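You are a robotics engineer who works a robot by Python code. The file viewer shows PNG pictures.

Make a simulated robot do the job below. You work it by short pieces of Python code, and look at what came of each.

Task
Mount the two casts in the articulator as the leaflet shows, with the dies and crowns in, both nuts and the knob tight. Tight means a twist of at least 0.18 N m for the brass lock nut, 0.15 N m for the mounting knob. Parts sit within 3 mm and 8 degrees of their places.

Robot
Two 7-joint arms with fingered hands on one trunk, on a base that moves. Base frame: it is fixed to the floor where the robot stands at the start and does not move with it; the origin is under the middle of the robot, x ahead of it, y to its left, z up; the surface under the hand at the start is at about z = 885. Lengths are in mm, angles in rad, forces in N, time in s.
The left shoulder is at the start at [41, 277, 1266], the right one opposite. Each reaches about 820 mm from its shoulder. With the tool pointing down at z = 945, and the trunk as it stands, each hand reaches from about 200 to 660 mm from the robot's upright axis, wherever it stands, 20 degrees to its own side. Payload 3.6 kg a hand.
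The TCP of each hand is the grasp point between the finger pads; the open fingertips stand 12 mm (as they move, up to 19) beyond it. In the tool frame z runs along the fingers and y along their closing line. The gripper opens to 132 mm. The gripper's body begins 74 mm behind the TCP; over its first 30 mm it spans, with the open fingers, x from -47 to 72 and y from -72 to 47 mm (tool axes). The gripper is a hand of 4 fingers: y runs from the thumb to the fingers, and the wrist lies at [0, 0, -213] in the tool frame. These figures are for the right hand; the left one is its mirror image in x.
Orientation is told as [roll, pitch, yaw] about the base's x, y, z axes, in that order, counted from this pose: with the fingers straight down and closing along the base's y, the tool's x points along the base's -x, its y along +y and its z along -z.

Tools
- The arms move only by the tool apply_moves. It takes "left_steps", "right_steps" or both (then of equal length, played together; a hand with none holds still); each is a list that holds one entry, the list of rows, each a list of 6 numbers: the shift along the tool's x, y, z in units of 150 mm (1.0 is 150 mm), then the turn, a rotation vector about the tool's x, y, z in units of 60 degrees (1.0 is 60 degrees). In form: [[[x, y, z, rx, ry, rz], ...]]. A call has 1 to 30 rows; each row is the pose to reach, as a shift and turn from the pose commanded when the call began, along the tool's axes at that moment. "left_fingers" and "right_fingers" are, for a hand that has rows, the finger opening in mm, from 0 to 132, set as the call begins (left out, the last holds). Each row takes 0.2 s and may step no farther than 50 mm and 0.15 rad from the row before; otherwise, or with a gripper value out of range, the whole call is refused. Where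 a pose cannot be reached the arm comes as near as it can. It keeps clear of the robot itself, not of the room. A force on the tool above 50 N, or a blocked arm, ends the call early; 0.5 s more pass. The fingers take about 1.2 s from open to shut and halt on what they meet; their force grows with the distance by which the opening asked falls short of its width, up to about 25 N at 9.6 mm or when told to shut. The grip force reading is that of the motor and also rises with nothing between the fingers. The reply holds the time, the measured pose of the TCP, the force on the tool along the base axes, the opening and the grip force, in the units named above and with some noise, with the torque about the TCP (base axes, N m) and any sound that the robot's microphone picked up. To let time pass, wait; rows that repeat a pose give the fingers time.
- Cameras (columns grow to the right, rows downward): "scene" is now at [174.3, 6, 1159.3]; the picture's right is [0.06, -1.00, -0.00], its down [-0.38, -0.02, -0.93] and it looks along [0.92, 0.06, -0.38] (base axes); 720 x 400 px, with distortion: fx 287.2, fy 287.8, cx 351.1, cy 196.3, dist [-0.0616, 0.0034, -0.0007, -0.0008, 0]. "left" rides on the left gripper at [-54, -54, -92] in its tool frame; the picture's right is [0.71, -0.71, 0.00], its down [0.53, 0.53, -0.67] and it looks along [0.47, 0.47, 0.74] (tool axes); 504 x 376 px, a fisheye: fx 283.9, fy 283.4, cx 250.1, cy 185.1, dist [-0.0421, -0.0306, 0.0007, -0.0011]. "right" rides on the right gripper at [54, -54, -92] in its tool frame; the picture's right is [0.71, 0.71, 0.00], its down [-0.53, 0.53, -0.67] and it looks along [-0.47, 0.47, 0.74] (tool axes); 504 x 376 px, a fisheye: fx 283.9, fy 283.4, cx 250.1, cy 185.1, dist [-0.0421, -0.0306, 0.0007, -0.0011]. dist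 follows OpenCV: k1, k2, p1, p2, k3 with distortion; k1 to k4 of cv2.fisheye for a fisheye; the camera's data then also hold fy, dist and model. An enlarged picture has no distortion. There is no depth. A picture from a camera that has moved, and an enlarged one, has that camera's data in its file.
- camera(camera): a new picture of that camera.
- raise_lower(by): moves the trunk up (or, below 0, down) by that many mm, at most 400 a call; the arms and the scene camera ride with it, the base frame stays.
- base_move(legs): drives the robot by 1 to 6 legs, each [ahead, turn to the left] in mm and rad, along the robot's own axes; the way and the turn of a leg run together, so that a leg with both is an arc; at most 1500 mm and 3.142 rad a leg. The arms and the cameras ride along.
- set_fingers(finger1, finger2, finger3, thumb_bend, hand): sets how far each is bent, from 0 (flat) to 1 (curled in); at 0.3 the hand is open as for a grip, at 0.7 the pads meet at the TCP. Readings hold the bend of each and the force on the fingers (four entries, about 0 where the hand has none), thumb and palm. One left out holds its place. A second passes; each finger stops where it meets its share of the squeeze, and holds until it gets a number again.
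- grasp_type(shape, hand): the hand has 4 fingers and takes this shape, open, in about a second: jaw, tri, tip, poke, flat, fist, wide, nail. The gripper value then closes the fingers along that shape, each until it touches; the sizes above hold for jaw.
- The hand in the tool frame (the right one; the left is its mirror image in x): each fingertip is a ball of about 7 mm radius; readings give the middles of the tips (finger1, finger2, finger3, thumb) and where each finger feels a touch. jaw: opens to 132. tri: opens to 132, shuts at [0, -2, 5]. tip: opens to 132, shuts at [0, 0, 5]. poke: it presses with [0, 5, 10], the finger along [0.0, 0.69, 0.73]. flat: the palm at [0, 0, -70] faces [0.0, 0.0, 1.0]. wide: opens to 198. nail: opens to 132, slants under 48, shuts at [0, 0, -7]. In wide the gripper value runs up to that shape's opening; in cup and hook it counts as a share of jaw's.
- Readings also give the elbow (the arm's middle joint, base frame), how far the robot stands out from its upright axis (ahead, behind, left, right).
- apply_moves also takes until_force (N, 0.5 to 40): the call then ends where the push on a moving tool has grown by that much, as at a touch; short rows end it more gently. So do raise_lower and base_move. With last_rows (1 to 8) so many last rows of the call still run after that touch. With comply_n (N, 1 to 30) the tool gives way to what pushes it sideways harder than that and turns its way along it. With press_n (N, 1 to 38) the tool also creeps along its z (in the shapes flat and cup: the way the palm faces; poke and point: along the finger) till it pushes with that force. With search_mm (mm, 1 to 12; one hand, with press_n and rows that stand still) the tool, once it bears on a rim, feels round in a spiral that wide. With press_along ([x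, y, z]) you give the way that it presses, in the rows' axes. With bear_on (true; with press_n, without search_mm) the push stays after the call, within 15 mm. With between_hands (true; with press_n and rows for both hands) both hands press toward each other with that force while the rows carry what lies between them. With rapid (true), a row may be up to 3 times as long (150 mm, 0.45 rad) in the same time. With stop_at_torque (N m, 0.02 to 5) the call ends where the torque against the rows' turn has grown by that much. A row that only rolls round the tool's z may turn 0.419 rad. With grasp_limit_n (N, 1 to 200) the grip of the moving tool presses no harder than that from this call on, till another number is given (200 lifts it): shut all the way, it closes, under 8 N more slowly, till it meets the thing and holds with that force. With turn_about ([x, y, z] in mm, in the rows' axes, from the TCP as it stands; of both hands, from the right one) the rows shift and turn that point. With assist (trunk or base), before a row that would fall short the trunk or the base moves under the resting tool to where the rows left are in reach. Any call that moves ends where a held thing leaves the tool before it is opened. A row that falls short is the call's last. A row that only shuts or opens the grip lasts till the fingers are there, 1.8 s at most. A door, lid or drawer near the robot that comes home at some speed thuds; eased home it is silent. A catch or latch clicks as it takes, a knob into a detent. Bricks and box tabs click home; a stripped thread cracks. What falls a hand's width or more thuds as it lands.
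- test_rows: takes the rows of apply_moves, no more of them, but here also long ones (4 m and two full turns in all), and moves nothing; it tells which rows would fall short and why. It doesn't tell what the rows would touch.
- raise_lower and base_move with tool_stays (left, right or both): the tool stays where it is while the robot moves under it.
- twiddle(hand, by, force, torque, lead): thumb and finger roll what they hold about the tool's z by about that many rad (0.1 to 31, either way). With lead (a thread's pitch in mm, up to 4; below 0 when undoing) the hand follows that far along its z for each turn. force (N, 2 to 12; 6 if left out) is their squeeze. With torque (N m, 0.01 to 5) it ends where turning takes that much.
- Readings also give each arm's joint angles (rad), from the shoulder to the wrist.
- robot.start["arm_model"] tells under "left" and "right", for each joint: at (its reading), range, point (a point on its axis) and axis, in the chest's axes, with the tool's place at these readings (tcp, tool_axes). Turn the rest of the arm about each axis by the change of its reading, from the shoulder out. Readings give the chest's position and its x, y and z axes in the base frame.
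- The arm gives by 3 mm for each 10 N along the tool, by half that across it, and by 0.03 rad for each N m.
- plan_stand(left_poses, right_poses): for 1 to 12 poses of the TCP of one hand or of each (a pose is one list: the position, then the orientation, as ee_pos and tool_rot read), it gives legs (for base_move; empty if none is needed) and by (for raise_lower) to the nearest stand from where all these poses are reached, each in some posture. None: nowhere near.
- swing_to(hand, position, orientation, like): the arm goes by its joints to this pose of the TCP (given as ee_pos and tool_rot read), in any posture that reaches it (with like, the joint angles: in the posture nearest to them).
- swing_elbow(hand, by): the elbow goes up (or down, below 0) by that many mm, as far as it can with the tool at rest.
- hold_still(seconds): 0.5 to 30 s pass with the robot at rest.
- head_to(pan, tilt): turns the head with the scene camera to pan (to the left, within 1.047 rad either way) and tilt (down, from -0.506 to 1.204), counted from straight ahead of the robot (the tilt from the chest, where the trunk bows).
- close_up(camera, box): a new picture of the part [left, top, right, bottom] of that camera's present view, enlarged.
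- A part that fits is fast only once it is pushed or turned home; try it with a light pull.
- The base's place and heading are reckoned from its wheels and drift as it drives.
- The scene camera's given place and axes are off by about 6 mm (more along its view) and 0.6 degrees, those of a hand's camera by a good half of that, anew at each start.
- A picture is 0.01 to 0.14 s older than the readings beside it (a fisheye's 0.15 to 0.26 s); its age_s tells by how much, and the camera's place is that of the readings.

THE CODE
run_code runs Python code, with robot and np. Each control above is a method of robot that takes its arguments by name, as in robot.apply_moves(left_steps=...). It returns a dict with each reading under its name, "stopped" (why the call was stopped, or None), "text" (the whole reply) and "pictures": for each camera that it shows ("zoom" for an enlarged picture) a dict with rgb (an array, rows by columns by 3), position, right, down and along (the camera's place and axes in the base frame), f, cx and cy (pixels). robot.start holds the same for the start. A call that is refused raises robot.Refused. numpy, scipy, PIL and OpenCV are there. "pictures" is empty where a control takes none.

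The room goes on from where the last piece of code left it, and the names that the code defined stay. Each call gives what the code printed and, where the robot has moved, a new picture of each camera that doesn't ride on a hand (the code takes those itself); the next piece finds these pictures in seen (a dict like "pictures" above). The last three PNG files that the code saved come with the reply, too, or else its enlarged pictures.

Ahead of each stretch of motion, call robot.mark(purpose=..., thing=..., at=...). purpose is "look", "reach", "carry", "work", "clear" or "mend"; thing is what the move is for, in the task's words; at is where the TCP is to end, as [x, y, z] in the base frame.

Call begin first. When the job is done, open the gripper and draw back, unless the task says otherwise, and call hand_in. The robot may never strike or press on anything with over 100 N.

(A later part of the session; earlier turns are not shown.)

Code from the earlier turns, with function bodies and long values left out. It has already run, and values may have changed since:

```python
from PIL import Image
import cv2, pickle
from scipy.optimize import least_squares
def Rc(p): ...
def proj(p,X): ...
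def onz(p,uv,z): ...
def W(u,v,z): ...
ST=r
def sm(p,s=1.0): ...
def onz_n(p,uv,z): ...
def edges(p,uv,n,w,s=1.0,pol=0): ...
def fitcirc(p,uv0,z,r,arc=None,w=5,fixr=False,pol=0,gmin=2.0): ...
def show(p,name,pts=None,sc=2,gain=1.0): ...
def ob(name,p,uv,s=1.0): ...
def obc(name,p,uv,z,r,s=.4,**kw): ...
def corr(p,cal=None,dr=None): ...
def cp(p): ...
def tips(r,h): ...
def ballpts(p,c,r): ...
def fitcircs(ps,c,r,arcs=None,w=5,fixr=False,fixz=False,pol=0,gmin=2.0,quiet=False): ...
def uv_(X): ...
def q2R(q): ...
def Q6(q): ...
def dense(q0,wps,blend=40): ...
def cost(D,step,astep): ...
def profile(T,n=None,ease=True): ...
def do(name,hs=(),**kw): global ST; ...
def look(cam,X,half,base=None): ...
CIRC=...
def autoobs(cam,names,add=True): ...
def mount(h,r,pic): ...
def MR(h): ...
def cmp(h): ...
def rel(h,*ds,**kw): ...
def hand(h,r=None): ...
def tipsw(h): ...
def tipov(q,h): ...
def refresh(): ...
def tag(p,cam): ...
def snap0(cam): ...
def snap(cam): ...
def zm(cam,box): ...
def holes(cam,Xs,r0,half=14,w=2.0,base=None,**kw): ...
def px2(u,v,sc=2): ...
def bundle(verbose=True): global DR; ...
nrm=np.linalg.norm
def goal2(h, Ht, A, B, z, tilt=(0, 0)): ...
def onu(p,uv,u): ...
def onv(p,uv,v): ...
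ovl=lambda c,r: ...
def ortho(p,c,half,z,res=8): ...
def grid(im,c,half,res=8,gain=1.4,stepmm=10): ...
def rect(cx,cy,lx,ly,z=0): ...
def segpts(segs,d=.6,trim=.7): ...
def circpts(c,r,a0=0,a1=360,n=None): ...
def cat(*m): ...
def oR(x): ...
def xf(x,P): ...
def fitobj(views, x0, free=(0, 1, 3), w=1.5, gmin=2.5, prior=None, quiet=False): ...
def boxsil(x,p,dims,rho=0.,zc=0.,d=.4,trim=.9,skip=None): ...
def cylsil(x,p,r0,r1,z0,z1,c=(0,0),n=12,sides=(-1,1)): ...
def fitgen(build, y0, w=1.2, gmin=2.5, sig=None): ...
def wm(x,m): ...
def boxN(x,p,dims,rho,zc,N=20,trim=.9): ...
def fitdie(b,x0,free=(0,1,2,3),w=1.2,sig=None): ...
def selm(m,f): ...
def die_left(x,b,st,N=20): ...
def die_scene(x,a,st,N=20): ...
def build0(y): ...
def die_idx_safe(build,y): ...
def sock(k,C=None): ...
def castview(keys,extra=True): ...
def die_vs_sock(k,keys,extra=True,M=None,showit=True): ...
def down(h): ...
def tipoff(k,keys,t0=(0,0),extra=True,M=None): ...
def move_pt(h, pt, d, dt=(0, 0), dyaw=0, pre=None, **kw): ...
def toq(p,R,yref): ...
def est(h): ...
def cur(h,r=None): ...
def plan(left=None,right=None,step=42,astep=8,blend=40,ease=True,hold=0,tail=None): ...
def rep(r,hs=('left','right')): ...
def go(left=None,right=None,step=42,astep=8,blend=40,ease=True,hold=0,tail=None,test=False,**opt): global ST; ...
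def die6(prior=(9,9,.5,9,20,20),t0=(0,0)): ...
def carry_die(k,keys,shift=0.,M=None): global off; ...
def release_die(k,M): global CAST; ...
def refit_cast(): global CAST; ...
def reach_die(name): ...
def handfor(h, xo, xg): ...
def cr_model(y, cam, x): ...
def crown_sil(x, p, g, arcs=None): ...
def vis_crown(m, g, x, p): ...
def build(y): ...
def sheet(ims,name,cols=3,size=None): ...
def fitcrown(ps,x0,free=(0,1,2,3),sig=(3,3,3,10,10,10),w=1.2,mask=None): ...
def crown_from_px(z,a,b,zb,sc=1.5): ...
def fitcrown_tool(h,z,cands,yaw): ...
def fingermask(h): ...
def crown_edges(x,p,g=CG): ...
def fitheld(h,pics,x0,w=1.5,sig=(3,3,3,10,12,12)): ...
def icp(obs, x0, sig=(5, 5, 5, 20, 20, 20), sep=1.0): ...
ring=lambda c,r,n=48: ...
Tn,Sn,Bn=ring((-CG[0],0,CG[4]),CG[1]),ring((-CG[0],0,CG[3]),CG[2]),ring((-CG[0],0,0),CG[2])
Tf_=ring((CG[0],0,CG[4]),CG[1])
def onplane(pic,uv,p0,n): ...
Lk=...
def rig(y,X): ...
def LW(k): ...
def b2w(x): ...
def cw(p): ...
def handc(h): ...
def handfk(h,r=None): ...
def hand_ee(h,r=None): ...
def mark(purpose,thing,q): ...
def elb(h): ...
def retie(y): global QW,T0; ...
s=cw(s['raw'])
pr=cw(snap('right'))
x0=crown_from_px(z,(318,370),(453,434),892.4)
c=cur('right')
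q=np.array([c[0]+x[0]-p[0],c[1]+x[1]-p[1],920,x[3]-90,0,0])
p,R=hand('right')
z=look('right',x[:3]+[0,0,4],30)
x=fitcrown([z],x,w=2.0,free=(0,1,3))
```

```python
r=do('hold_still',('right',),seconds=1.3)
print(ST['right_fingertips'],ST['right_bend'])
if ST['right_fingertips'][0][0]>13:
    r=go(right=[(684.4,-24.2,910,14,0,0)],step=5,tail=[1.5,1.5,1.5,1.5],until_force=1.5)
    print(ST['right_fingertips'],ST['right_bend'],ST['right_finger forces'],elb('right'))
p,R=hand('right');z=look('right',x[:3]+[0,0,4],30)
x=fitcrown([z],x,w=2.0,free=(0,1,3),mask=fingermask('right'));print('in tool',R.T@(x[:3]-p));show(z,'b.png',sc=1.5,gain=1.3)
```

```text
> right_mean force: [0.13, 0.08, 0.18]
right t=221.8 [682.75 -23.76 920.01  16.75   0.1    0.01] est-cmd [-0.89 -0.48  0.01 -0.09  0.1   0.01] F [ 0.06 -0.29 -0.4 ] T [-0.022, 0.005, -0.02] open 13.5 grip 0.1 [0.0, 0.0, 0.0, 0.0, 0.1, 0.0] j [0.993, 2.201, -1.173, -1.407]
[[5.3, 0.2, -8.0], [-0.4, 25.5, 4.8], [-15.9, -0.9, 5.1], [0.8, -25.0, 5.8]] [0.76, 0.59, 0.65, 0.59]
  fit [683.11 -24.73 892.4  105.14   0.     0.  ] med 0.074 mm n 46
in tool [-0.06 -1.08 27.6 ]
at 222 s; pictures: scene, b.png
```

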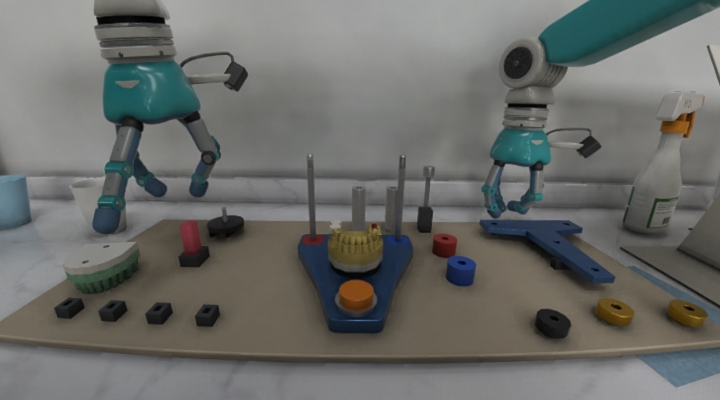

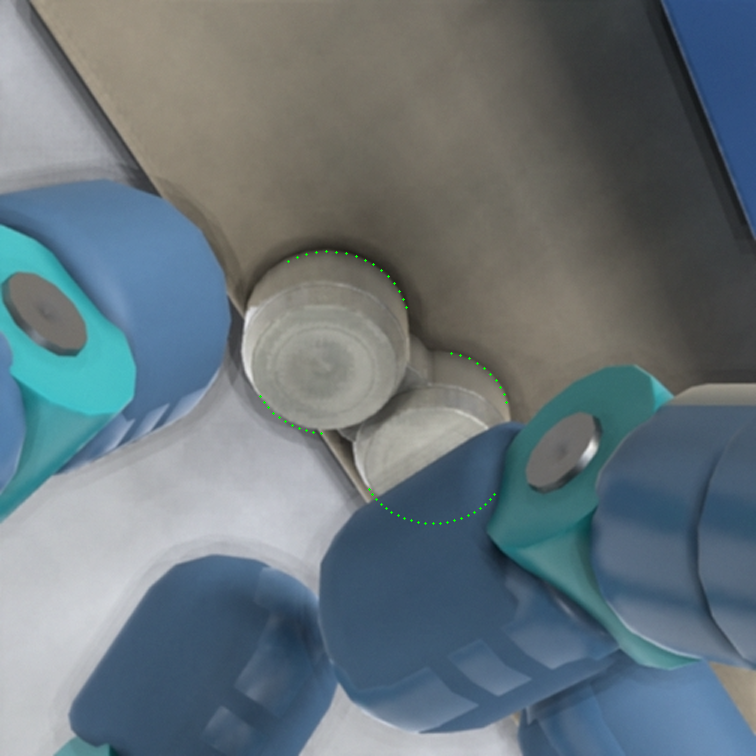

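```python
for i in range(3):
    r=do('set_fingers',('right',),hand='right',finger1=0.645)
    print(ST['right_fingertips'],ST['right_bend'])
    if ST['right_fingertips'][0][0]>13 and ST['right_fingertips'][0][2]>3: break
p,R=hand('right');z=look('right',x[:3]+[0,0,4],30);show(z,'b.png',sc=1.5,gain=1.3)
```

```text
> right_mean force: [0.07, 0.05, 0.04]
right t=223.1 [682.74 -23.76 920.01  16.75   0.1    0.01] est-cmd [-0.89 -0.48  0.01 -0.09  0.1   0.01] F [-0.1  -0.02 -0.9 ] T [-0.01, -0.002, -0.03] open 12.9 grip 0.1 [0.0, 0.0, 0.0, 0.0, 0.0, 0.0] j [0.993, 2.201, -1.173, -1.407]
[[7.9, 0.3, -2.8], [-0.4, 25.5, 4.8], [-15.9, -0.9, 5.1], [0.8, -25.0, 5.8]] [0.73, 0.59, 0.65, 0.59]
  > right_mean force: [0.18, 0.2, 0.0]
right t=224.2 [682.75 -23.76 920.01  16.75   0.1    0.01] est-cmd [-0.89 -0.48  0.01 -0.09  0.1   0.01] F [ 0.49  1.03 -0.5 ] T [0.009, -0.039, 0.02] open 13.4 grip 0.1 [0.1, 0.0, 0.0, 0.1, 0.0, 0.0] j [0.993, 2.201, -1.173, -1.407]
[[11.5, 0.2, -0.2], [-0.4, 25.5, 4.8], [-15.9, -0.9, 5.1], [0.8, -25.0, 5.8]] [0.7, 0.59, 0.65, 0.59]
  > right_mean force: [-0.06, -0.08, 0.11]
right t=225.5 [682.75 -23.76 920.01  16.75   0.1    0.01] est-cmd [-0.89 -0.48  0.01 -0.09  0.1   0.01] F [ 0.14 -0.17 -0.3 ] T [-0.008, -0.012, 0.0] open 13.9 grip 0.0 [0.1, 0.0, 0.0, 0.0, 0.1, 0.0] j [0.993, 2.201, -1.173, -1.407]
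[[14.0, 0.0, 3.1], [-0.4, 25.5, 4.8], [-15.9, -0.9, 5.1], [0.8, -25.0, 5.8]] [0.66, 0.59, 0.65, 0.59]
at 225 s; pictures: scene, b.png
```

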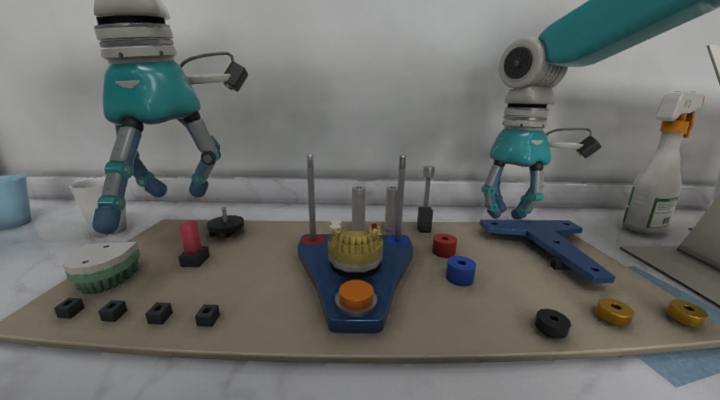

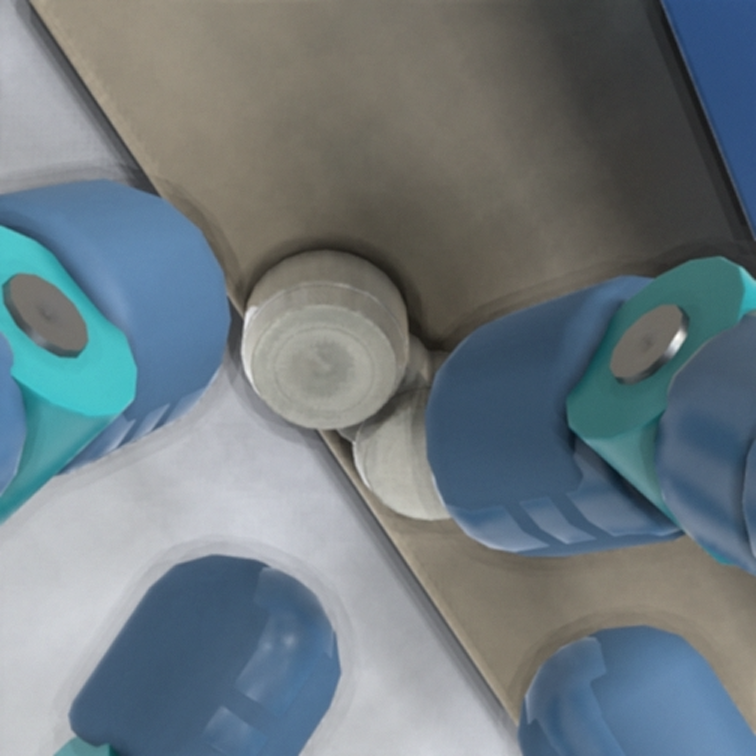

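```python
r=go(right=[(684.6,-24.2,910,14,0,0)],step=5,tail=[1.5,1.5,1.5,1.5],until_force=1.5)
print(ST['right_fingertips'],ST['right_bend'],ST['right_finger forces'],elb('right'))
p,R=hand('right');z=look('right',x[:3]+[0,0,4],34)
show(z,'b.png',xf(x,np.r_[Tn,Tf_]),sc=1.5,gain=1.3)
```

```text
STOPPED: stopped in row 7 (right hand): the force on the tool changed by as much as was asked; the commanded pose now lies on the row's line, as far along as the tool got
  > right_touch: [[37.3, 2.4, -2.9], -, -, -]
right t=227.3 [684.34 -22.98 909.92  14.18   0.14   0.12] est-cmd [-0.26  1.22  5.92  0.18  0.14  0.12] F [ 0.12 -0.08  1.3 ] T [-0.024, 0.015, 0.0] open 15.6 grip 0.3 [0.4, 0.0, 0.0, 0.0, 0.0, 0.0] j [0.972, 2.234, -1.152, -1.381]
[[16.8, 0.0, 5.8], [-0.4, 25.5, 4.8], [-15.9, -0.9, 5.1], [0.8, -25.0, 5.8]] [0.64, 0.59, 0.65, 0.59] [0.4, 0.0, 0.0, 0.0, 0.0, 0.0] [ 430.47 -118.37 1226.2 ]
at 227 s; pictures: scene, b.png
```

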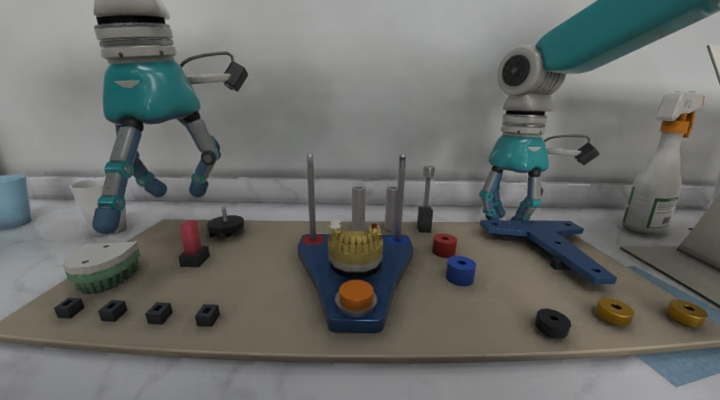

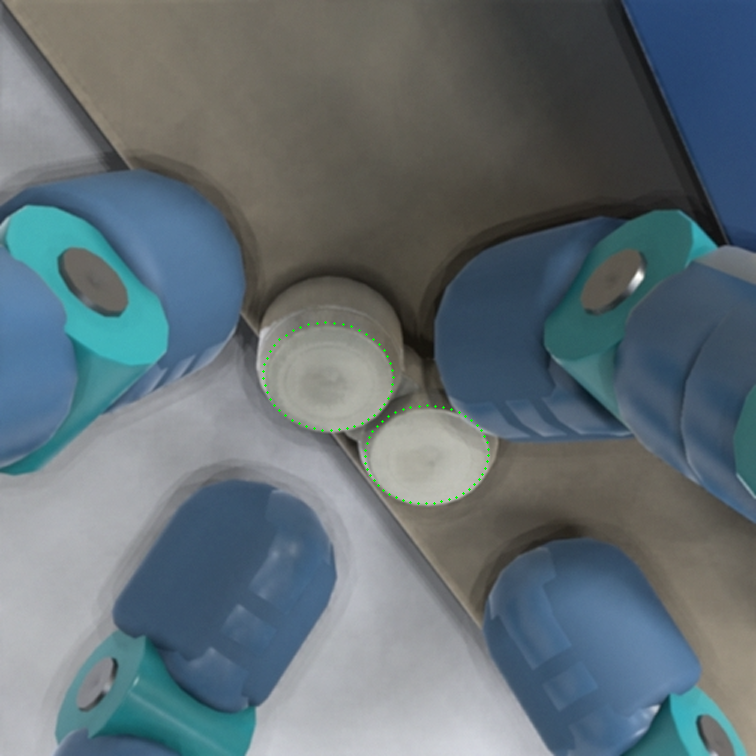

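```python
r=do('set_fingers',('right',),hand='right',finger1=0.672,finger2=0.612,thumb_bend=0.612,finger3=0.657)
print(ST['right_fingertips'],ST['right_bend'],ST['right_finger forces'])
r=go(right=[(685.3,-24.0,908,16,0,0)],step=2,tail=[1.2,1.2,1.2,1.2],until_force=1.5)
print(ST['right_fingertips'],ST['right_bend'],ST['right_finger forces'],elb('right'))
p,R=hand('right');z=look('right',x[:3]+[0,0,4],34)
show(z,'b.png',xf(x,np.r_[Tn,Tf_]),sc=1.5,gain=1.3)
```

```text
> right_mean force: [0.11, 0.27, 0.15]
right t=228.4 [684.26 -23.   909.98  14.18   0.14   0.1 ] est-cmd [-0.08 -0.02  0.06 -0.    0.   -0.01] F [ 0.59  0.13 -0.2 ] T [-0.045, -0.03, 0.02] open 10.3 grip 0.1 [0.0, 0.1, 0.0, 0.0, 0.0, 0.0] j [0.972, 2.234, -1.152, -1.381]
[[13.0, -0.2, 5.6], [0.6, 20.9, 5.0], [-15.9, -0.9, 5.1], [-0.5, -21.8, 5.1]] [0.66, 0.61, 0.65, 0.61] [0.0, 0.1, 0.0, 0.0, 0.0, 0.0]
STOPPED: stopped in row 6 (right hand): the force on the tool changed by as much as was asked; the commanded pose now lies on the row's line, as far along as the tool got
right t=230.4 [684.98 -25.44 906.17  15.62   0.1   -0.31] est-cmd [-0.32 -1.44  2.97 -0.38  0.1  -0.31] F [-0.57  0.28  0.2 ] T [0.004, -0.02, 0.0] open 9.3 grip 0.1 [0.0, 0.0, 0.0, 0.0, 0.0, 0.0] j [0.979, 2.218, -1.138, -1.401]
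[[11.5, 0.5, 5.2], [0.6, 20.9, 5.0], [-15.9, -0.9, 5.1], [-0.5, -21.8, 5.1]] [0.68, 0.61, 0.65, 0.61] [0.0, 0.0, 0.0, 0.0, 0.0, 0.0] [ 429.96 -118.38 1225.1 ]
at 230 s; pictures: scene, b.png
```

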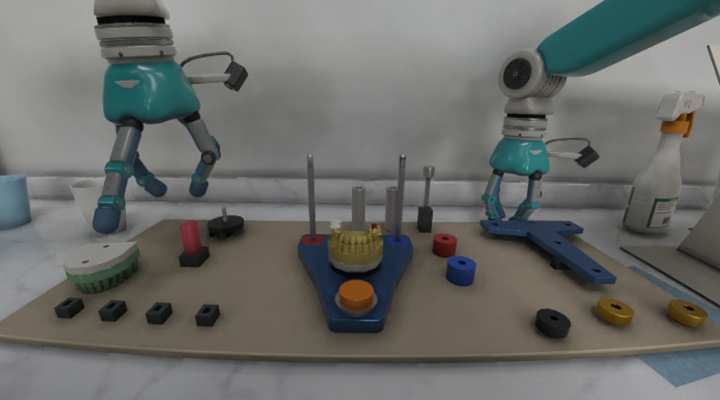

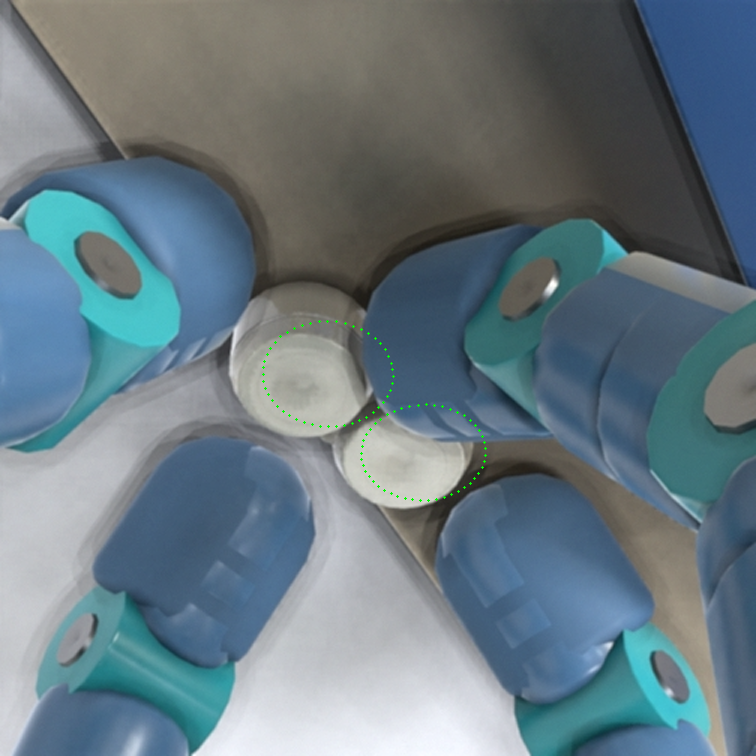

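```python
r=do('set_fingers',('right',),hand='right',finger3=0.672)
print(ST['right_fingertips'],ST['right_bend'],ST['right_finger forces'])
mark('carry','crown pair',(679,58,906))
r=go(right=[(684.8,15,905.9,14,0,0)],step=6,hold=2)
print(ST['right_fingertips'],ST['right_bend'],ST['right_finger forces'],elb('right'))
p,R=hand('right');z=look('right',p-[0,0,10],34)
show(z,'b.png',sc=1.5,gain=1.3)
```

```text
> right_mean force: [0.04, -0.15, 0.26]
right t=231.2 [685.06 -25.53 906.24  15.62   0.14  -0.3 ] est-cmd [ 0.08 -0.09  0.06 -0.    0.04  0.01] F [0.01 0.41 0.2 ] T [-0.008, -0.012, 0.0] open 9.3 grip 0.1 [0.1, 0.0, 0.0, 0.0, 0.1, 0.0] j [0.979, 2.218, -1.138, -1.401]
[[11.5, 0.5, 5.2], [0.6, 20.9, 5.0], [-11.6, 0.4, 4.8], [-0.5, -21.8, 5.1]] [0.68, 0.61, 0.67, 0.61] [0.1, 0.0, 0.0, 0.0, 0.1, 0.0]
  > right_mean force: [0.3, -1.22, 2.46]
  > right_touch: [-, [0.7, 18.4, 12.8], -, [2.5, -21.5, 12.4]]
right t=233.7 [685.69  14.22 904.75  14.38  -0.2   -0.2 ] est-cmd [ 0.89 -0.78 -1.15  0.38 -0.2  -0.2 ] F [ 1.17 -1.59  2.4 ] T [0.017, 0.014, 0.01] open 8.7 grip 1.3 [0.2, 1.4, 0.1, 0.1, 1.0, 0.1] j [0.939, 2.208, -1.159, -1.318]
[[11.2, 0.7, 3.3], [-0.4, 20.3, 5.4], [-11.6, 0.4, 4.8], [-0.3, -20.8, 5.0]] [0.68, 0.62, 0.67, 0.61] [0.2, 1.4, 0.1, 0.1, 1.0, 0.1] [ 434.71  -95.82 1218.7 ]
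at 234 s; pictures: scene, b.png
```

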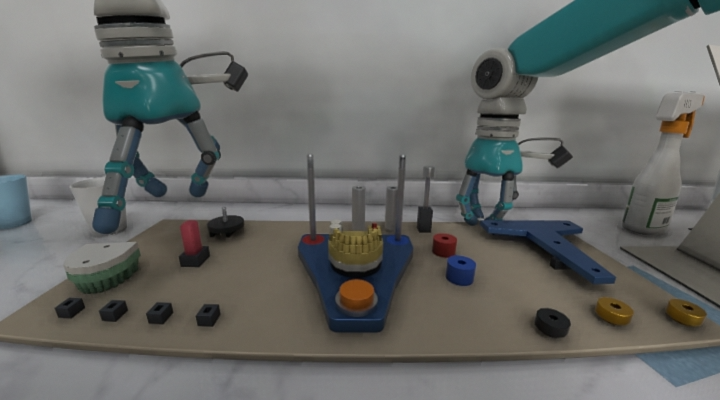

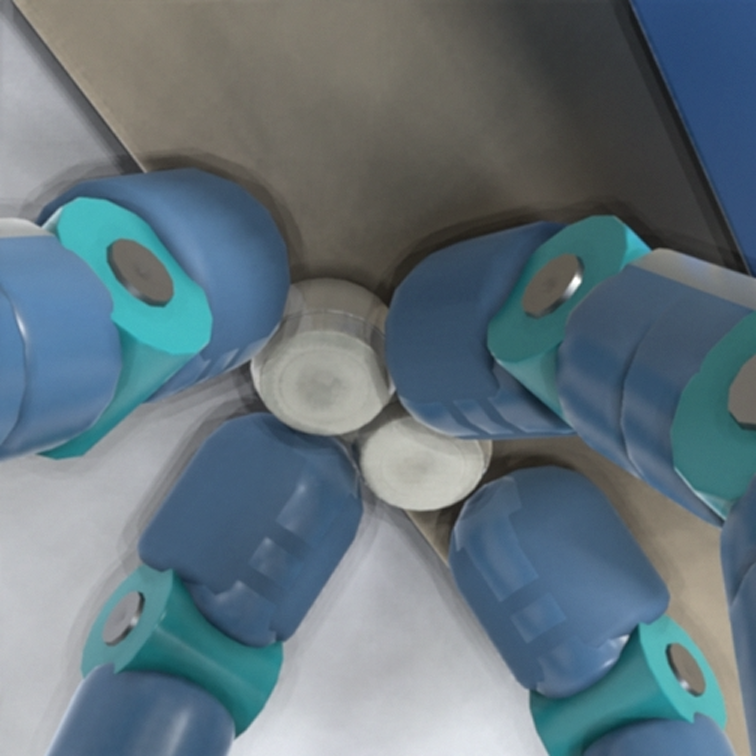

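```python
wp=[(685,22,906.9,13,0,0),(684.8,48,906.7,-4,0,0),(678,58,906.7,-8,0,0)]
r=go(right=wp,step=6,astep=4,blend=6,hold=2)
if r.get('stopped') and 'held thing' in r['stopped']:
    r=go(right=[w for w in wp if w[1]>cur('right')[1]+2],step=6,astep=4,blend=6,hold=2)
print(ST['right_fingertips'],ST['right_bend'],ST['right_finger forces'],elb('right'))
p,R=hand('right');z=look('right',p-[0,0,10],34)
show(z,'b.png',sc=1.5,gain=1.3)
```

```text
STOPPED: stopped in row 4 (right hand): the held thing left the tool; the commanded pose is now the measured one
right t=234.9 [684.77  27.23 905.96   9.86  -0.57   0.05] est-cmd [  6.77 -30.77  -0.74  17.86  -0.57   0.05] F [ 0.46  1.64 -0.4 ] T [-0.028, 0.035, 0.01] open 8.0 grip 0.2 [0.0, 0.1, 0.0, 0.1, 0.0, 0.1] j [0.923, 2.204, -1.175, -1.22]
  > right_mean force: [0.06, -0.05, 0.14]
right t=237.7 [677.85  56.74 907.58  -8.21  -0.17   0.07] est-cmd [-0.15 -1.26  0.88 -0.21 -0.17  0.07] F [-0.35 -0.28 -0.2 ] T [0.0, 0.0, -0.02] open 9.2 grip 0.1 [0.1, 0.1, 0.2, 0.1, 0.0, 0.0] j [0.944, 2.248, -1.145, -0.859]
[[11.2, 0.7, 3.3], [0.1, 21.5, 5.0], [-11.6, 0.4, 4.8], [-0.5, -22.0, 5.0]] [0.68, 0.61, 0.67, 0.61] [0.1, 0.1, 0.2, 0.1, 0.0, 0.0] [ 438.59  -68.85 1223.9 ]
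at 238 s; pictures: scene, b.png
```

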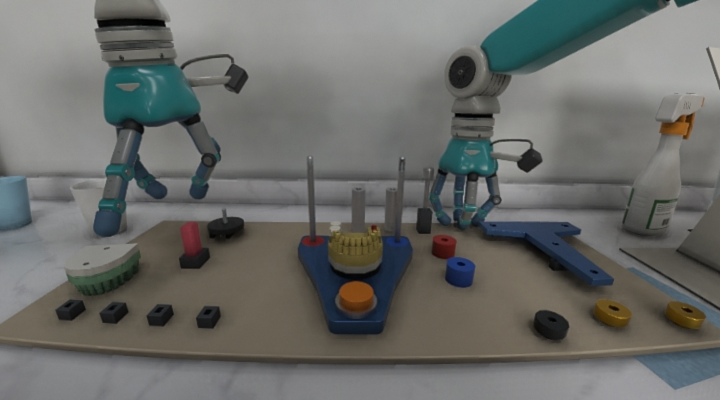

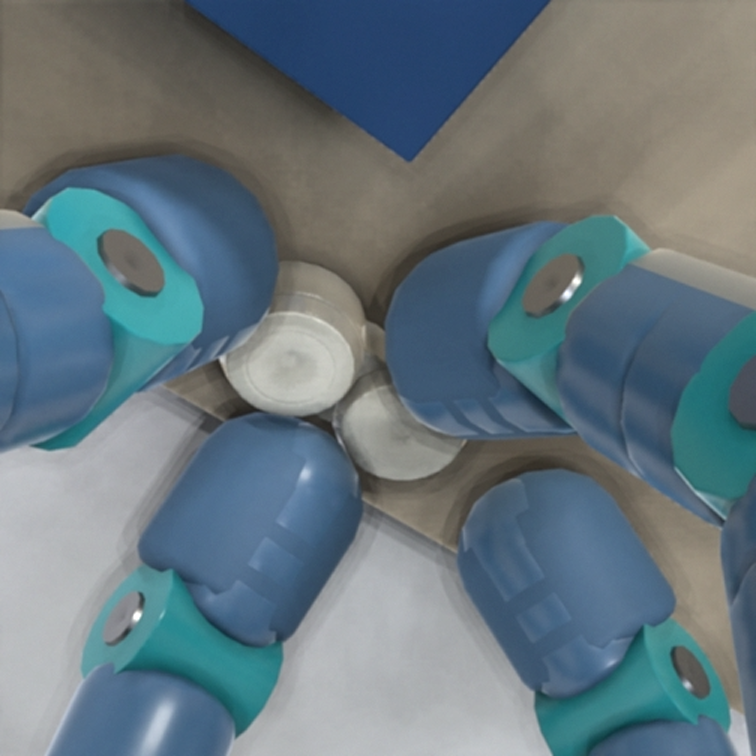

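```python
mark('reach','crown pair',(678,55,892))
r=go(right=[(678,56.5,925,-8,0,0),(676,34,950,15,0,0),(676,34,966,86,0,0)],step=22,blend=10)
r=do('grasp_type',('right',),hand='right',shape='nail')
r=go(right=[(678,54,950,87,0,0),(678,55,935,87,0,0)],step=5,right_fingers=24,hold=2)
print(ST['right_fingertips'],elb('right'))
p,R=hand('right');z=look('right',(678,55,897),32)
x=fitcrown_tool('right',z,[tuple(R.T@(np.array([678.5+a,55+b,892.0])-p)) for a in (-2.5,0,2.5) for b in (-2.5,0,2.5)],88)
show(z,'b.png',sc=1.5,gain=1.3)
def checkboard(names=('redsp','bluesp','knob','nut1','nut2','ucB','ucF','red base','blue base'),apply=False):
    b=snap('scene');O=[]
    for n in names:
        r0,kw=CIRC[n];X=LW(n);p=look('scene',X,max(r0*1.6,nrm(X-cw(b)['position'])*.16),b);px=p['f']/nrm(X-p['position'])
        try: f=fitcirc(p,X,X[2],r0,w=max(3,min(r0*.6,2.2)*px),**kw)
        except Exception: continue
        if f['med']<.3 and abs(f['r']-r0)<.45 and f['n']>50: O.append((n,X,f['c']))
    y=least_squares(lambda y:np.concatenate([(rig(y,a)-c)[:2] for n,a,c in O]),[0,0,0],loss='soft_l1',f_scale=.3).x
    print('board',y,{n:np.round((c-rig(y,a))[:2],1).tolist() for n,a,c in O})
    if apply: retie(y)
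    return y
checkboard()
```

```text
right t=241.4 [676.99  33.61 966.26  85.88   0.16  -0.23] est-cmd [ 0.99 -0.39  0.26 -0.12  0.16 -0.23] F [-0.63  0.07 -0.4 ] T [-0.005, -0.022, -0.01] open 9.2 grip 0.1 [0.0, 0.0, 0.0, 0.1, 0.0, 0.0] j [1.019, 2.065, -1.307, -2.461]
right t=243.1 [676.94  33.4  966.1   85.79   0.09  -0.2 ] est-cmd [ 0.94 -0.6   0.1  -0.21  0.09 -0.2 ] F [-0.25 -0.26 -0.2 ] T [-0.017, -0.014, 0.01] open 123.5 grip 0.1 [0.1, 0.0, 0.0, 0.0, 0.0, 0.1] j [1.019, 2.065, -1.307, -2.459]
  > right_mean force: [0.38, 0.17, -0.06]
right t=247.0 [678.25  55.81 934.85  86.88   0.09   0.05] est-cmd [ 0.25  0.81 -0.15 -0.12  0.09  0.05] F [-0.95 -0.31 -0.2 ] T [0.017, 0.014, 0.02] open 24.4 grip 0.0 [0.0, 0.0, 0.1, 0.1, 0.1, 0.1] j [0.965, 2.039, -1.281, -2.456]
[[93.5, -0.2, -6.8], [0.3, 18.6, -7.6], [-95.1, 0.4, -7.6], [-0.1, -18.4, -6.8]] [ 436.77  -93.53 1216.1 ]
  fit [678.27  55.63 891.    89.4    0.     0.  ] med 0.028 mm n 69
in tool [ 0.25 -0.08 43.85]
board [1.74 0.06 0.12] {'redsp': [0.9, -0.2], 'bluesp': [0.8, -0.3], 'knob': [-0.2, 0.5], 'nut1': [-0.2, 1.4], 'nut2': [-0.2, 0.4], 'ucB': [-0.4, -0.0], 'ucF': [-0.5, -0.2], 'red base': [0.3, -0.0], 'blue base': [0.6, -0.3]}
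at 247 s; pictures: scene, b.png
```

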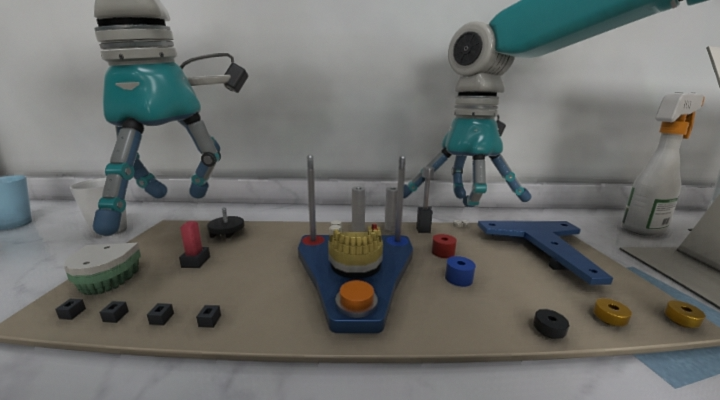

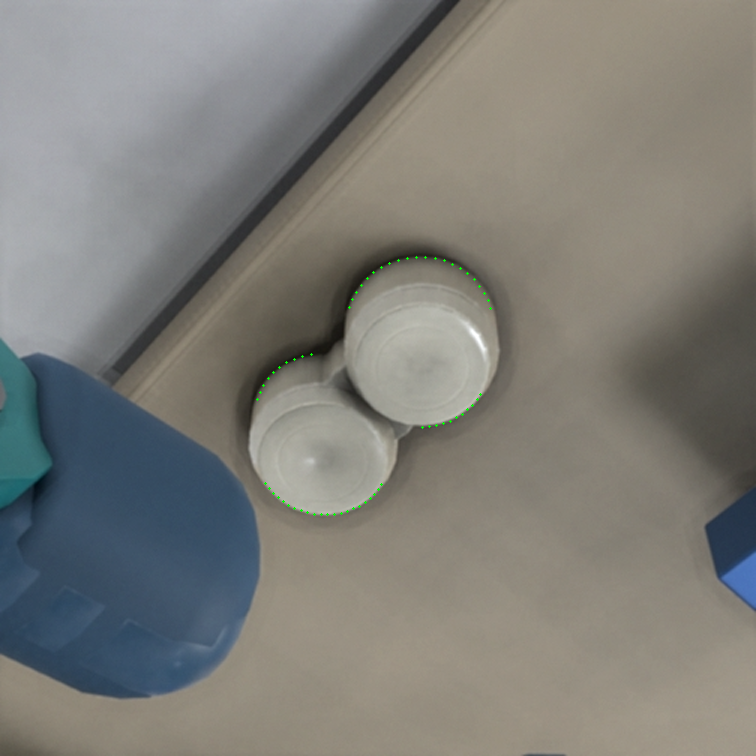

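```python
c=cur('right')
r=go(right=[(c[0],c[1]-0.1,897,88,0,0)],step=12,tail=[1.5,1.5,1.5,1.5,1.5],until_force=2)
print(ST['right_fingertips'],ST['right_finger forces'],elb('right'))
p,R=hand('right');z=look('right',(678,55,897),30)
x=fitcrown_tool('right',z,[tuple(R.T@(np.array([678.3+a,55.6+b,891.5])-p)) for a in (-2,0,2) for b in (-2,0,2)],89)
show(z,'b.png',sc=1.5,gain=1.3)
```

```text
STOPPED: stopped in row 10 (right hand): the force on the tool changed by as much as was asked; the commanded pose now lies on the row's line, as far along as the tool got
  > right_touch: [-, [0.6, 18.7, -0.2], -, -]
right t=250.2 [679.28  54.54 893.11  87.79   0.15  -0.31] est-cmd [ 1.28 -0.36  3.61 -0.21  0.15 -0.31] F [0.32 0.89 0.7 ] T [-0.011, 0.049, 0.02] open 23.9 grip 0.1 [0.0, 0.6, 0.0, 0.1, 0.0, 0.0] j [0.948, 2.03, -1.206, -2.475]
[[96.7, -0.1, -10.2], [-0.1, 17.6, -6.0], [-95.1, 0.4, -7.6], [-0.1, -18.4, -6.8]] [0.0, 0.6, 0.0, 0.1, 0.0, 0.0] [ 437.49  -84.26 1199.2 ]
  fit [679.17  55.9  891.36  94.94   0.     0.  ] med 0.080 mm n 24
in tool [-1.35  0.17  1.75]
at 252 s; pictures: scene, b.png
```

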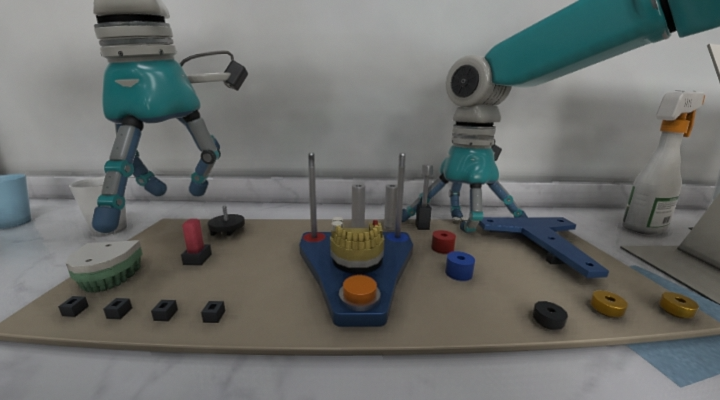

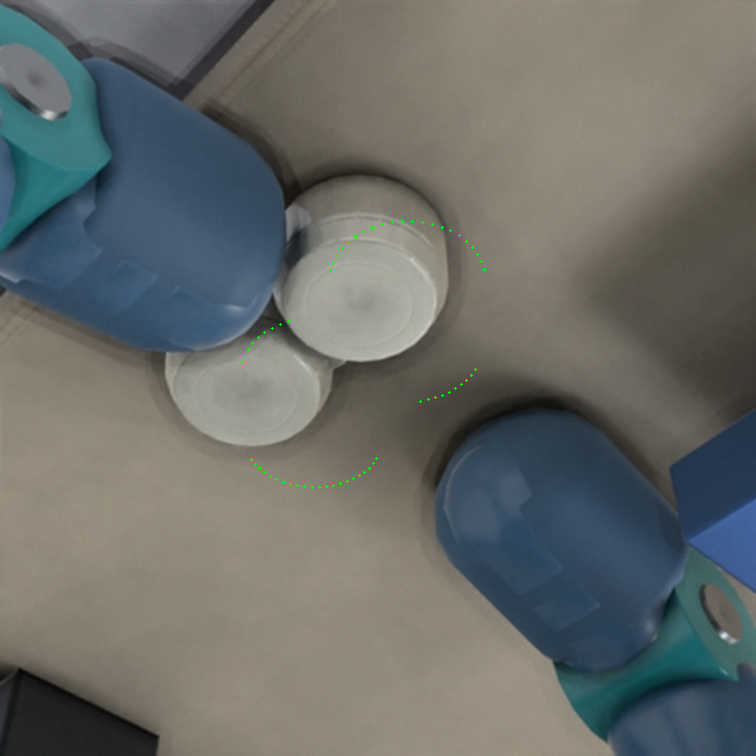

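```python
s2=cw(snap('scene'))
def overlay(a,b,name):
    A_=np.asarray(a['rgb']).astype(float).mean(2);B_=np.asarray(b['rgb']).astype(float).mean(2)
    im=np.clip(np.dstack([A_,B_,B_])*1.6,0,255).astype(np.uint8);Image.fromarray(cv2.resize(im,None,fx=2.6,fy=2.6,interpolation=cv2.INTER_CUBIC)).save(name)
overlay(s,s2,'a.png');print(ST['text'])
pr=cw(snap('right'));pl=cw(snap('left'));sheet([show(pr,None,sc=2),show(pl,None,sc=2)],'b.png',cols=2,size=700)
```

```text
time_s: 250.2
left_ee_pos: [637.2, 281.5, 991.0]
left_tool_rot: [0.002, -0.176, -0.233]
left_wrist_force: [0.0, 0.4, -0.6]
left_torque: [0.03, -0.01, 0.01]
left_opening: 27.6
left_finger_force: 0.0
left_shape: tip
left_bend: [0.06, 0.62, 0.05, 0.62]
left_finger forces: [0.0, 0.1, 0.0, 0.0, 0.0, 0.0]
left_fingertips: [[-96.6, 0.7, -10.3], [-0.2, 21.4, 4.6], [97.4, -0.1, -10.2], [0.4, -20.4, 4.8]]
left_joint angles: [1.445, 0.99, -1.185, 1.899, -1.646, 1.539, -0.379]
left_elbow: [529.4, 569.1, 1187.2]
right_ee_pos: [679.8, -103.7, 894.5]
right_tool_rot: [-0.006, -0.002, 1.315]
right_wrist_force: [0.5, 0.8, 0.7]
right_torque: [0.0, 0.05, 0.02]
right_opening: 23.9
right_finger_force: 0.1
right_shape: nail
right_bend: [0.05, 0.69, 0.06, 0.56]
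right_finger forces: [0.0, 0.6, 0.0, 0.1, 0.0, 0.0]
right_fingertips: [[96.7, -0.1, -10.2], [-0.1, 17.6, -6.0], [-95.1, 0.4, -7.6], [-0.1, -18.4, -6.8]]
right_touch: [-, [0.6, 18.7, -0.2], -, -]
right_joint angles: [1.669, 0.538, -1.854, 0.948, 2.03, -1.206, -2.475]
right_elbow: [414.8, -187.9, 1199.2]
right joints allow a turn about the tool's z of: [5.76, -0.524]
trunk travel left (down, up): [-427.0, 249.0]
robot x, y, heading: [133.5, 190.4, -0.21]
stands out: [671.0, 261.0, 514.0, 393.0]
chest position: [143.0, 190.1, 1149.5]
chest axes: [[0.9765, -0.2133, -0.0291], [0.2134, 0.977, 0.0], [0.0284, -0.0062, 0.9996]]
head pan, tilt: [0.0, 0.3]
stopped in row 10 (right hand): the force on the tool changed by as much as was asked; the commanded pose now lies on the row's line, as far along as the tool got
at 253 s; pictures: a.png, b.png
```

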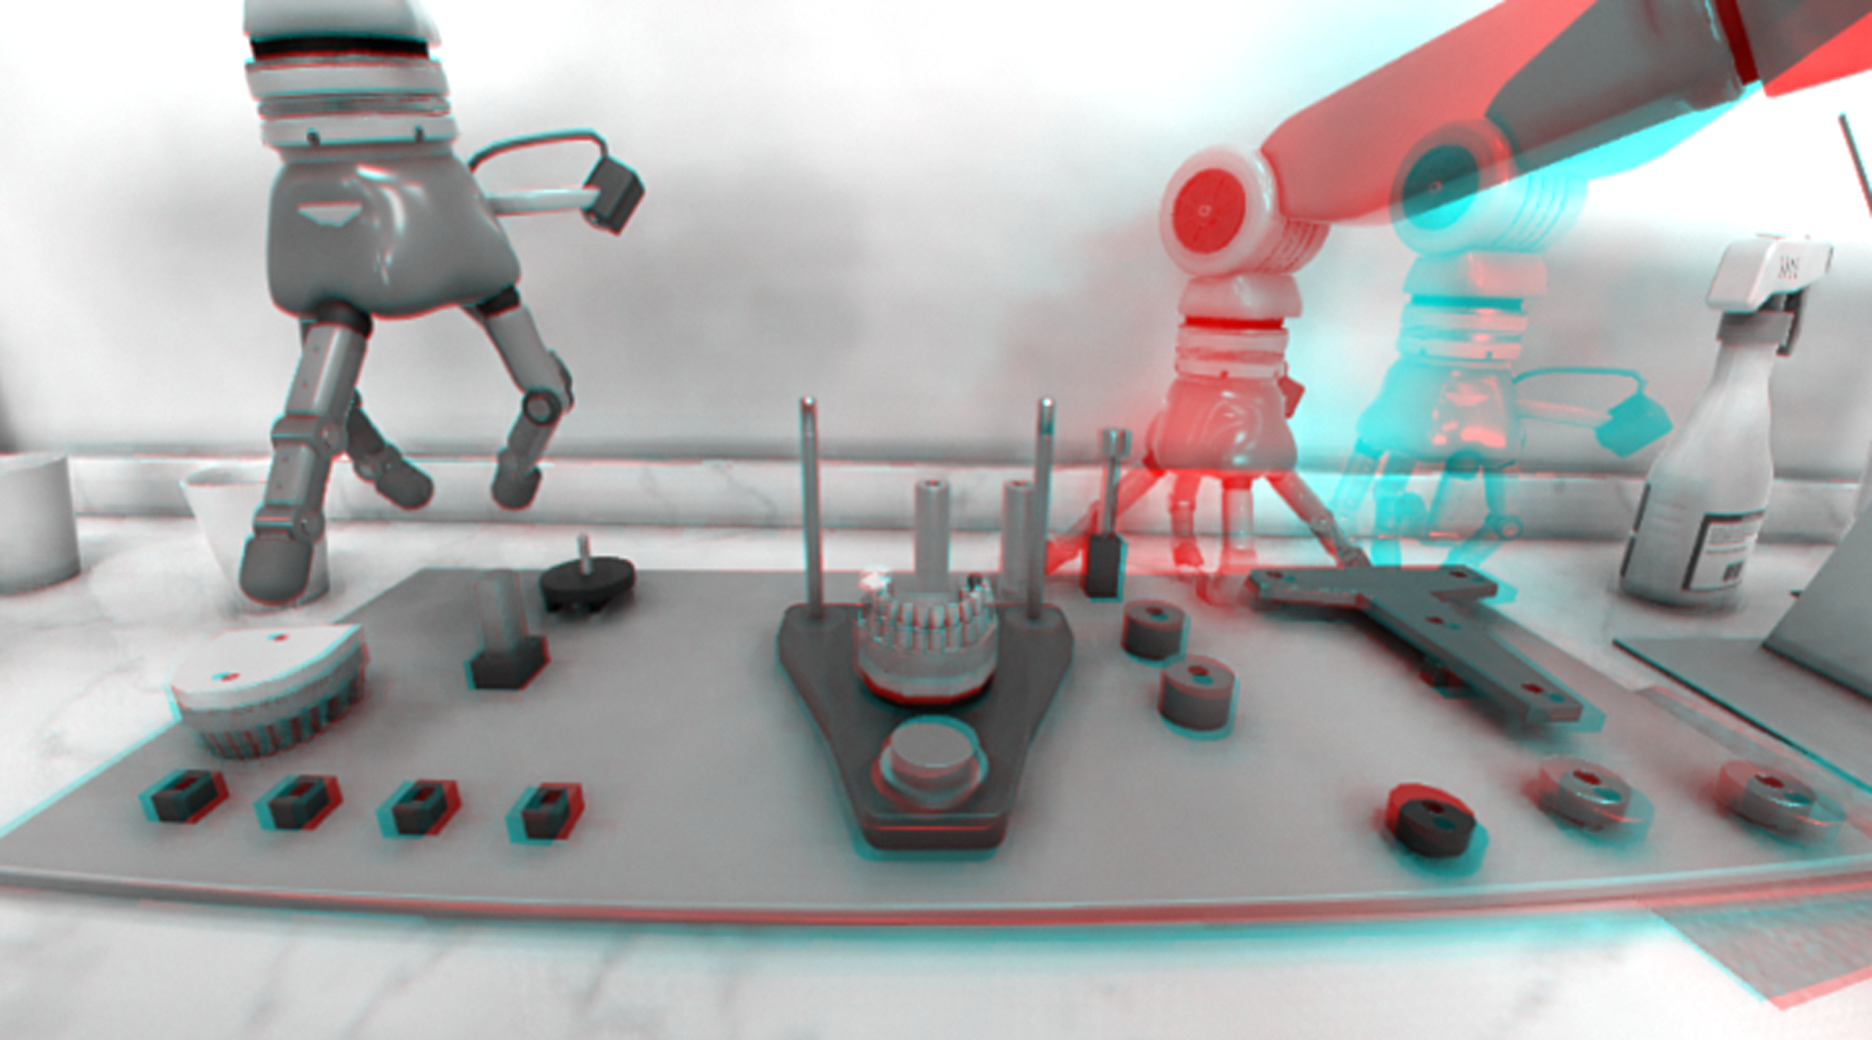

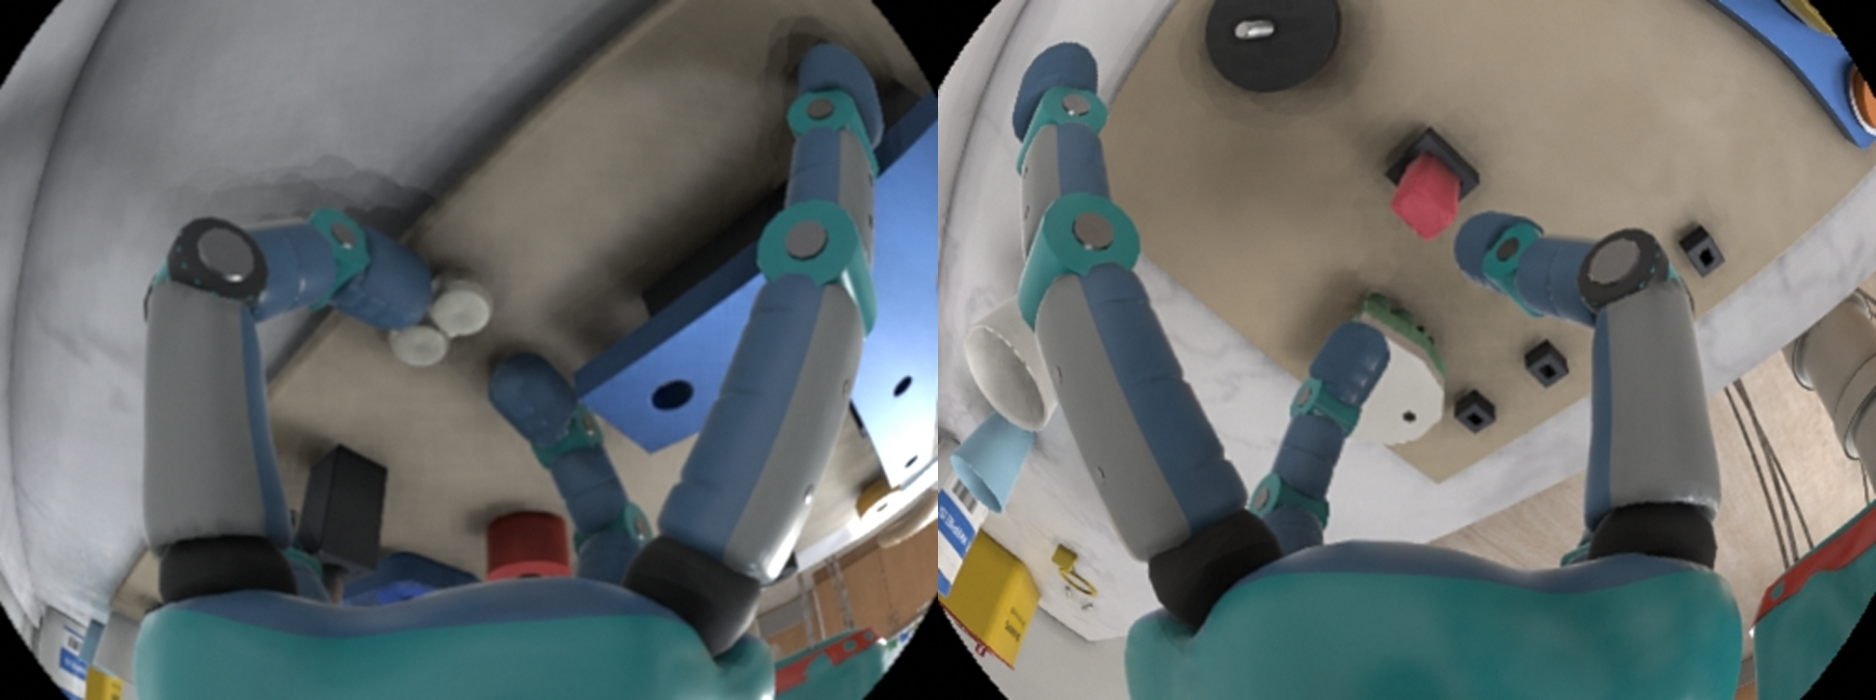

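```python
import time
def boardshift(a,b,quiet=False):
    A_=np.asarray(a['rgb']).astype(np.float32).mean(2);B_=np.asarray(b['rgb']).astype(np.float32).mean(2);up=4
    A4=cv2.resize(A_,None,fx=up,fy=up,interpolation=cv2.INTER_CUBIC);B4=cv2.resize(B_,None,fx=up,fy=up,interpolation=cv2.INTER_CUBIC);Ob=[]
    for k,X in Lk.items():
        X=np.array(X,float);uv=proj(a,X);c=np.round((uv+.5)*up-.5).astype(int).ravel();w=56;m=60
        T=A4[c[1]-w:c[1]+w,c[0]-w:c[0]+w];Sx=B4[c[1]-w-m:c[1]+w+m,c[0]-w-m:c[0]+w+m]
        Rm=cv2.matchTemplate(Sx,T,cv2.TM_CCOEFF_NORMED);j,i=np.unravel_index(Rm.argmax(),Rm.shape);d=np.array([i-m,j-m])/up
        if Rm.max()>.9: Ob.append((X,onz(b,uv.ravel()+d,X[2])))
    y=least_squares(lambda y:np.concatenate([(rig(y,a_)-b_)[:2] for a_,b_ in Ob]),[0,0,0],loss='soft_l1',f_scale=.5).x
    if not quiet: print('shift',y,len(Ob))
    return y
sA=cw(s['raw']);y1=boardshift(sA,s2)
s3=cw(snap('scene'));boardshift(s2,s3);time.sleep(1.0);s4=cw(snap('scene'));boardshift(s2,s4)
z=look('right',(684,55,897),30);show(z,'b.png',sc=1.5,gain=1.3)
```

```text
shift [ 6.54 -1.28  0.98] 10
shift [0. 0. 0.] 11
shift [0. 0. 0.] 11
at 253 s; pictures: b.png
```

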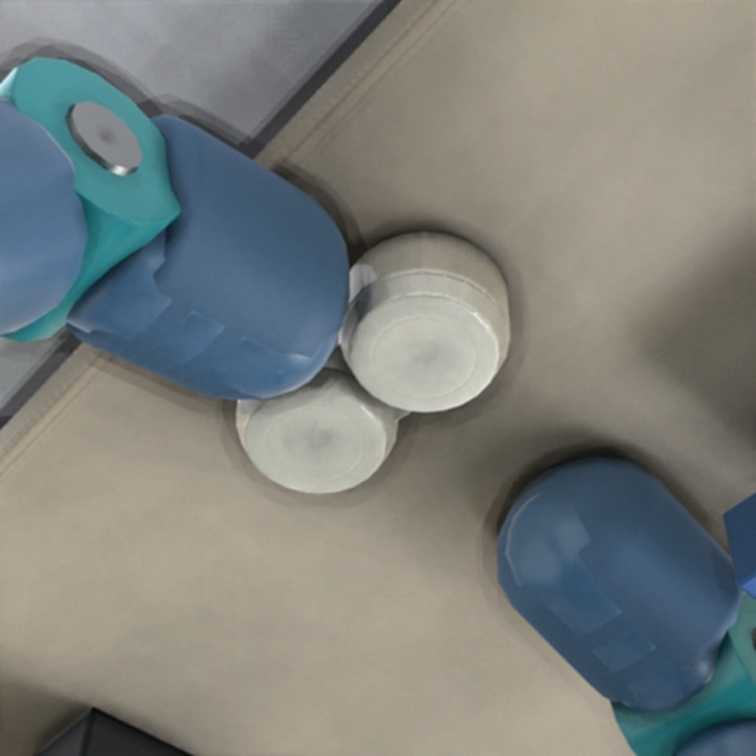

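```python
retie(y1);print(cur('right'),est('right'));checkboard()
p,R=hand('right');z=look('right',p+R@np.array([0,-5,-3]),30)
c=p+R@np.array([-0.5,-6,1.5])
x=fitcrown_tool('right',z,[(a,b,1.5) for a in (-2,0,2) for b in (-8,-6,-4)],88.5)
show(z,'b.png',sc=1.5,gain=1.3);print(tipsw('right'))
```

```text
[669.82  53.46 893.11  86.81   0.15  -0.31] [669.83  53.52 893.16  86.78   0.15  -0.28]
board [ 0.22 -0.29  0.03] {'redsp': [0.8, -0.3], 'bluesp': [0.7, -0.3], 'knob': [-0.3, 0.5], 'nut1': [-0.4, 1.3], 'nut2': [-0.2, -0.1], 'ucB': [-0.3, 0.1], 'ucF': [-0.3, -0.0], 'red base': [0.3, 0.1], 'blue base': [0.6, -0.2]}
  fit [675.88  54.   892.14  87.47   0.     0.  ] med 0.027 mm n 58
in tool [-0.81 -6.01  1.05]
[[664.45 -43.05 903.08]
 [652.23  54.6  899.07]
 [674.74 148.48 901.02]
 [688.17  52.57 900.05]]
at 253 s; pictures: b.png
```

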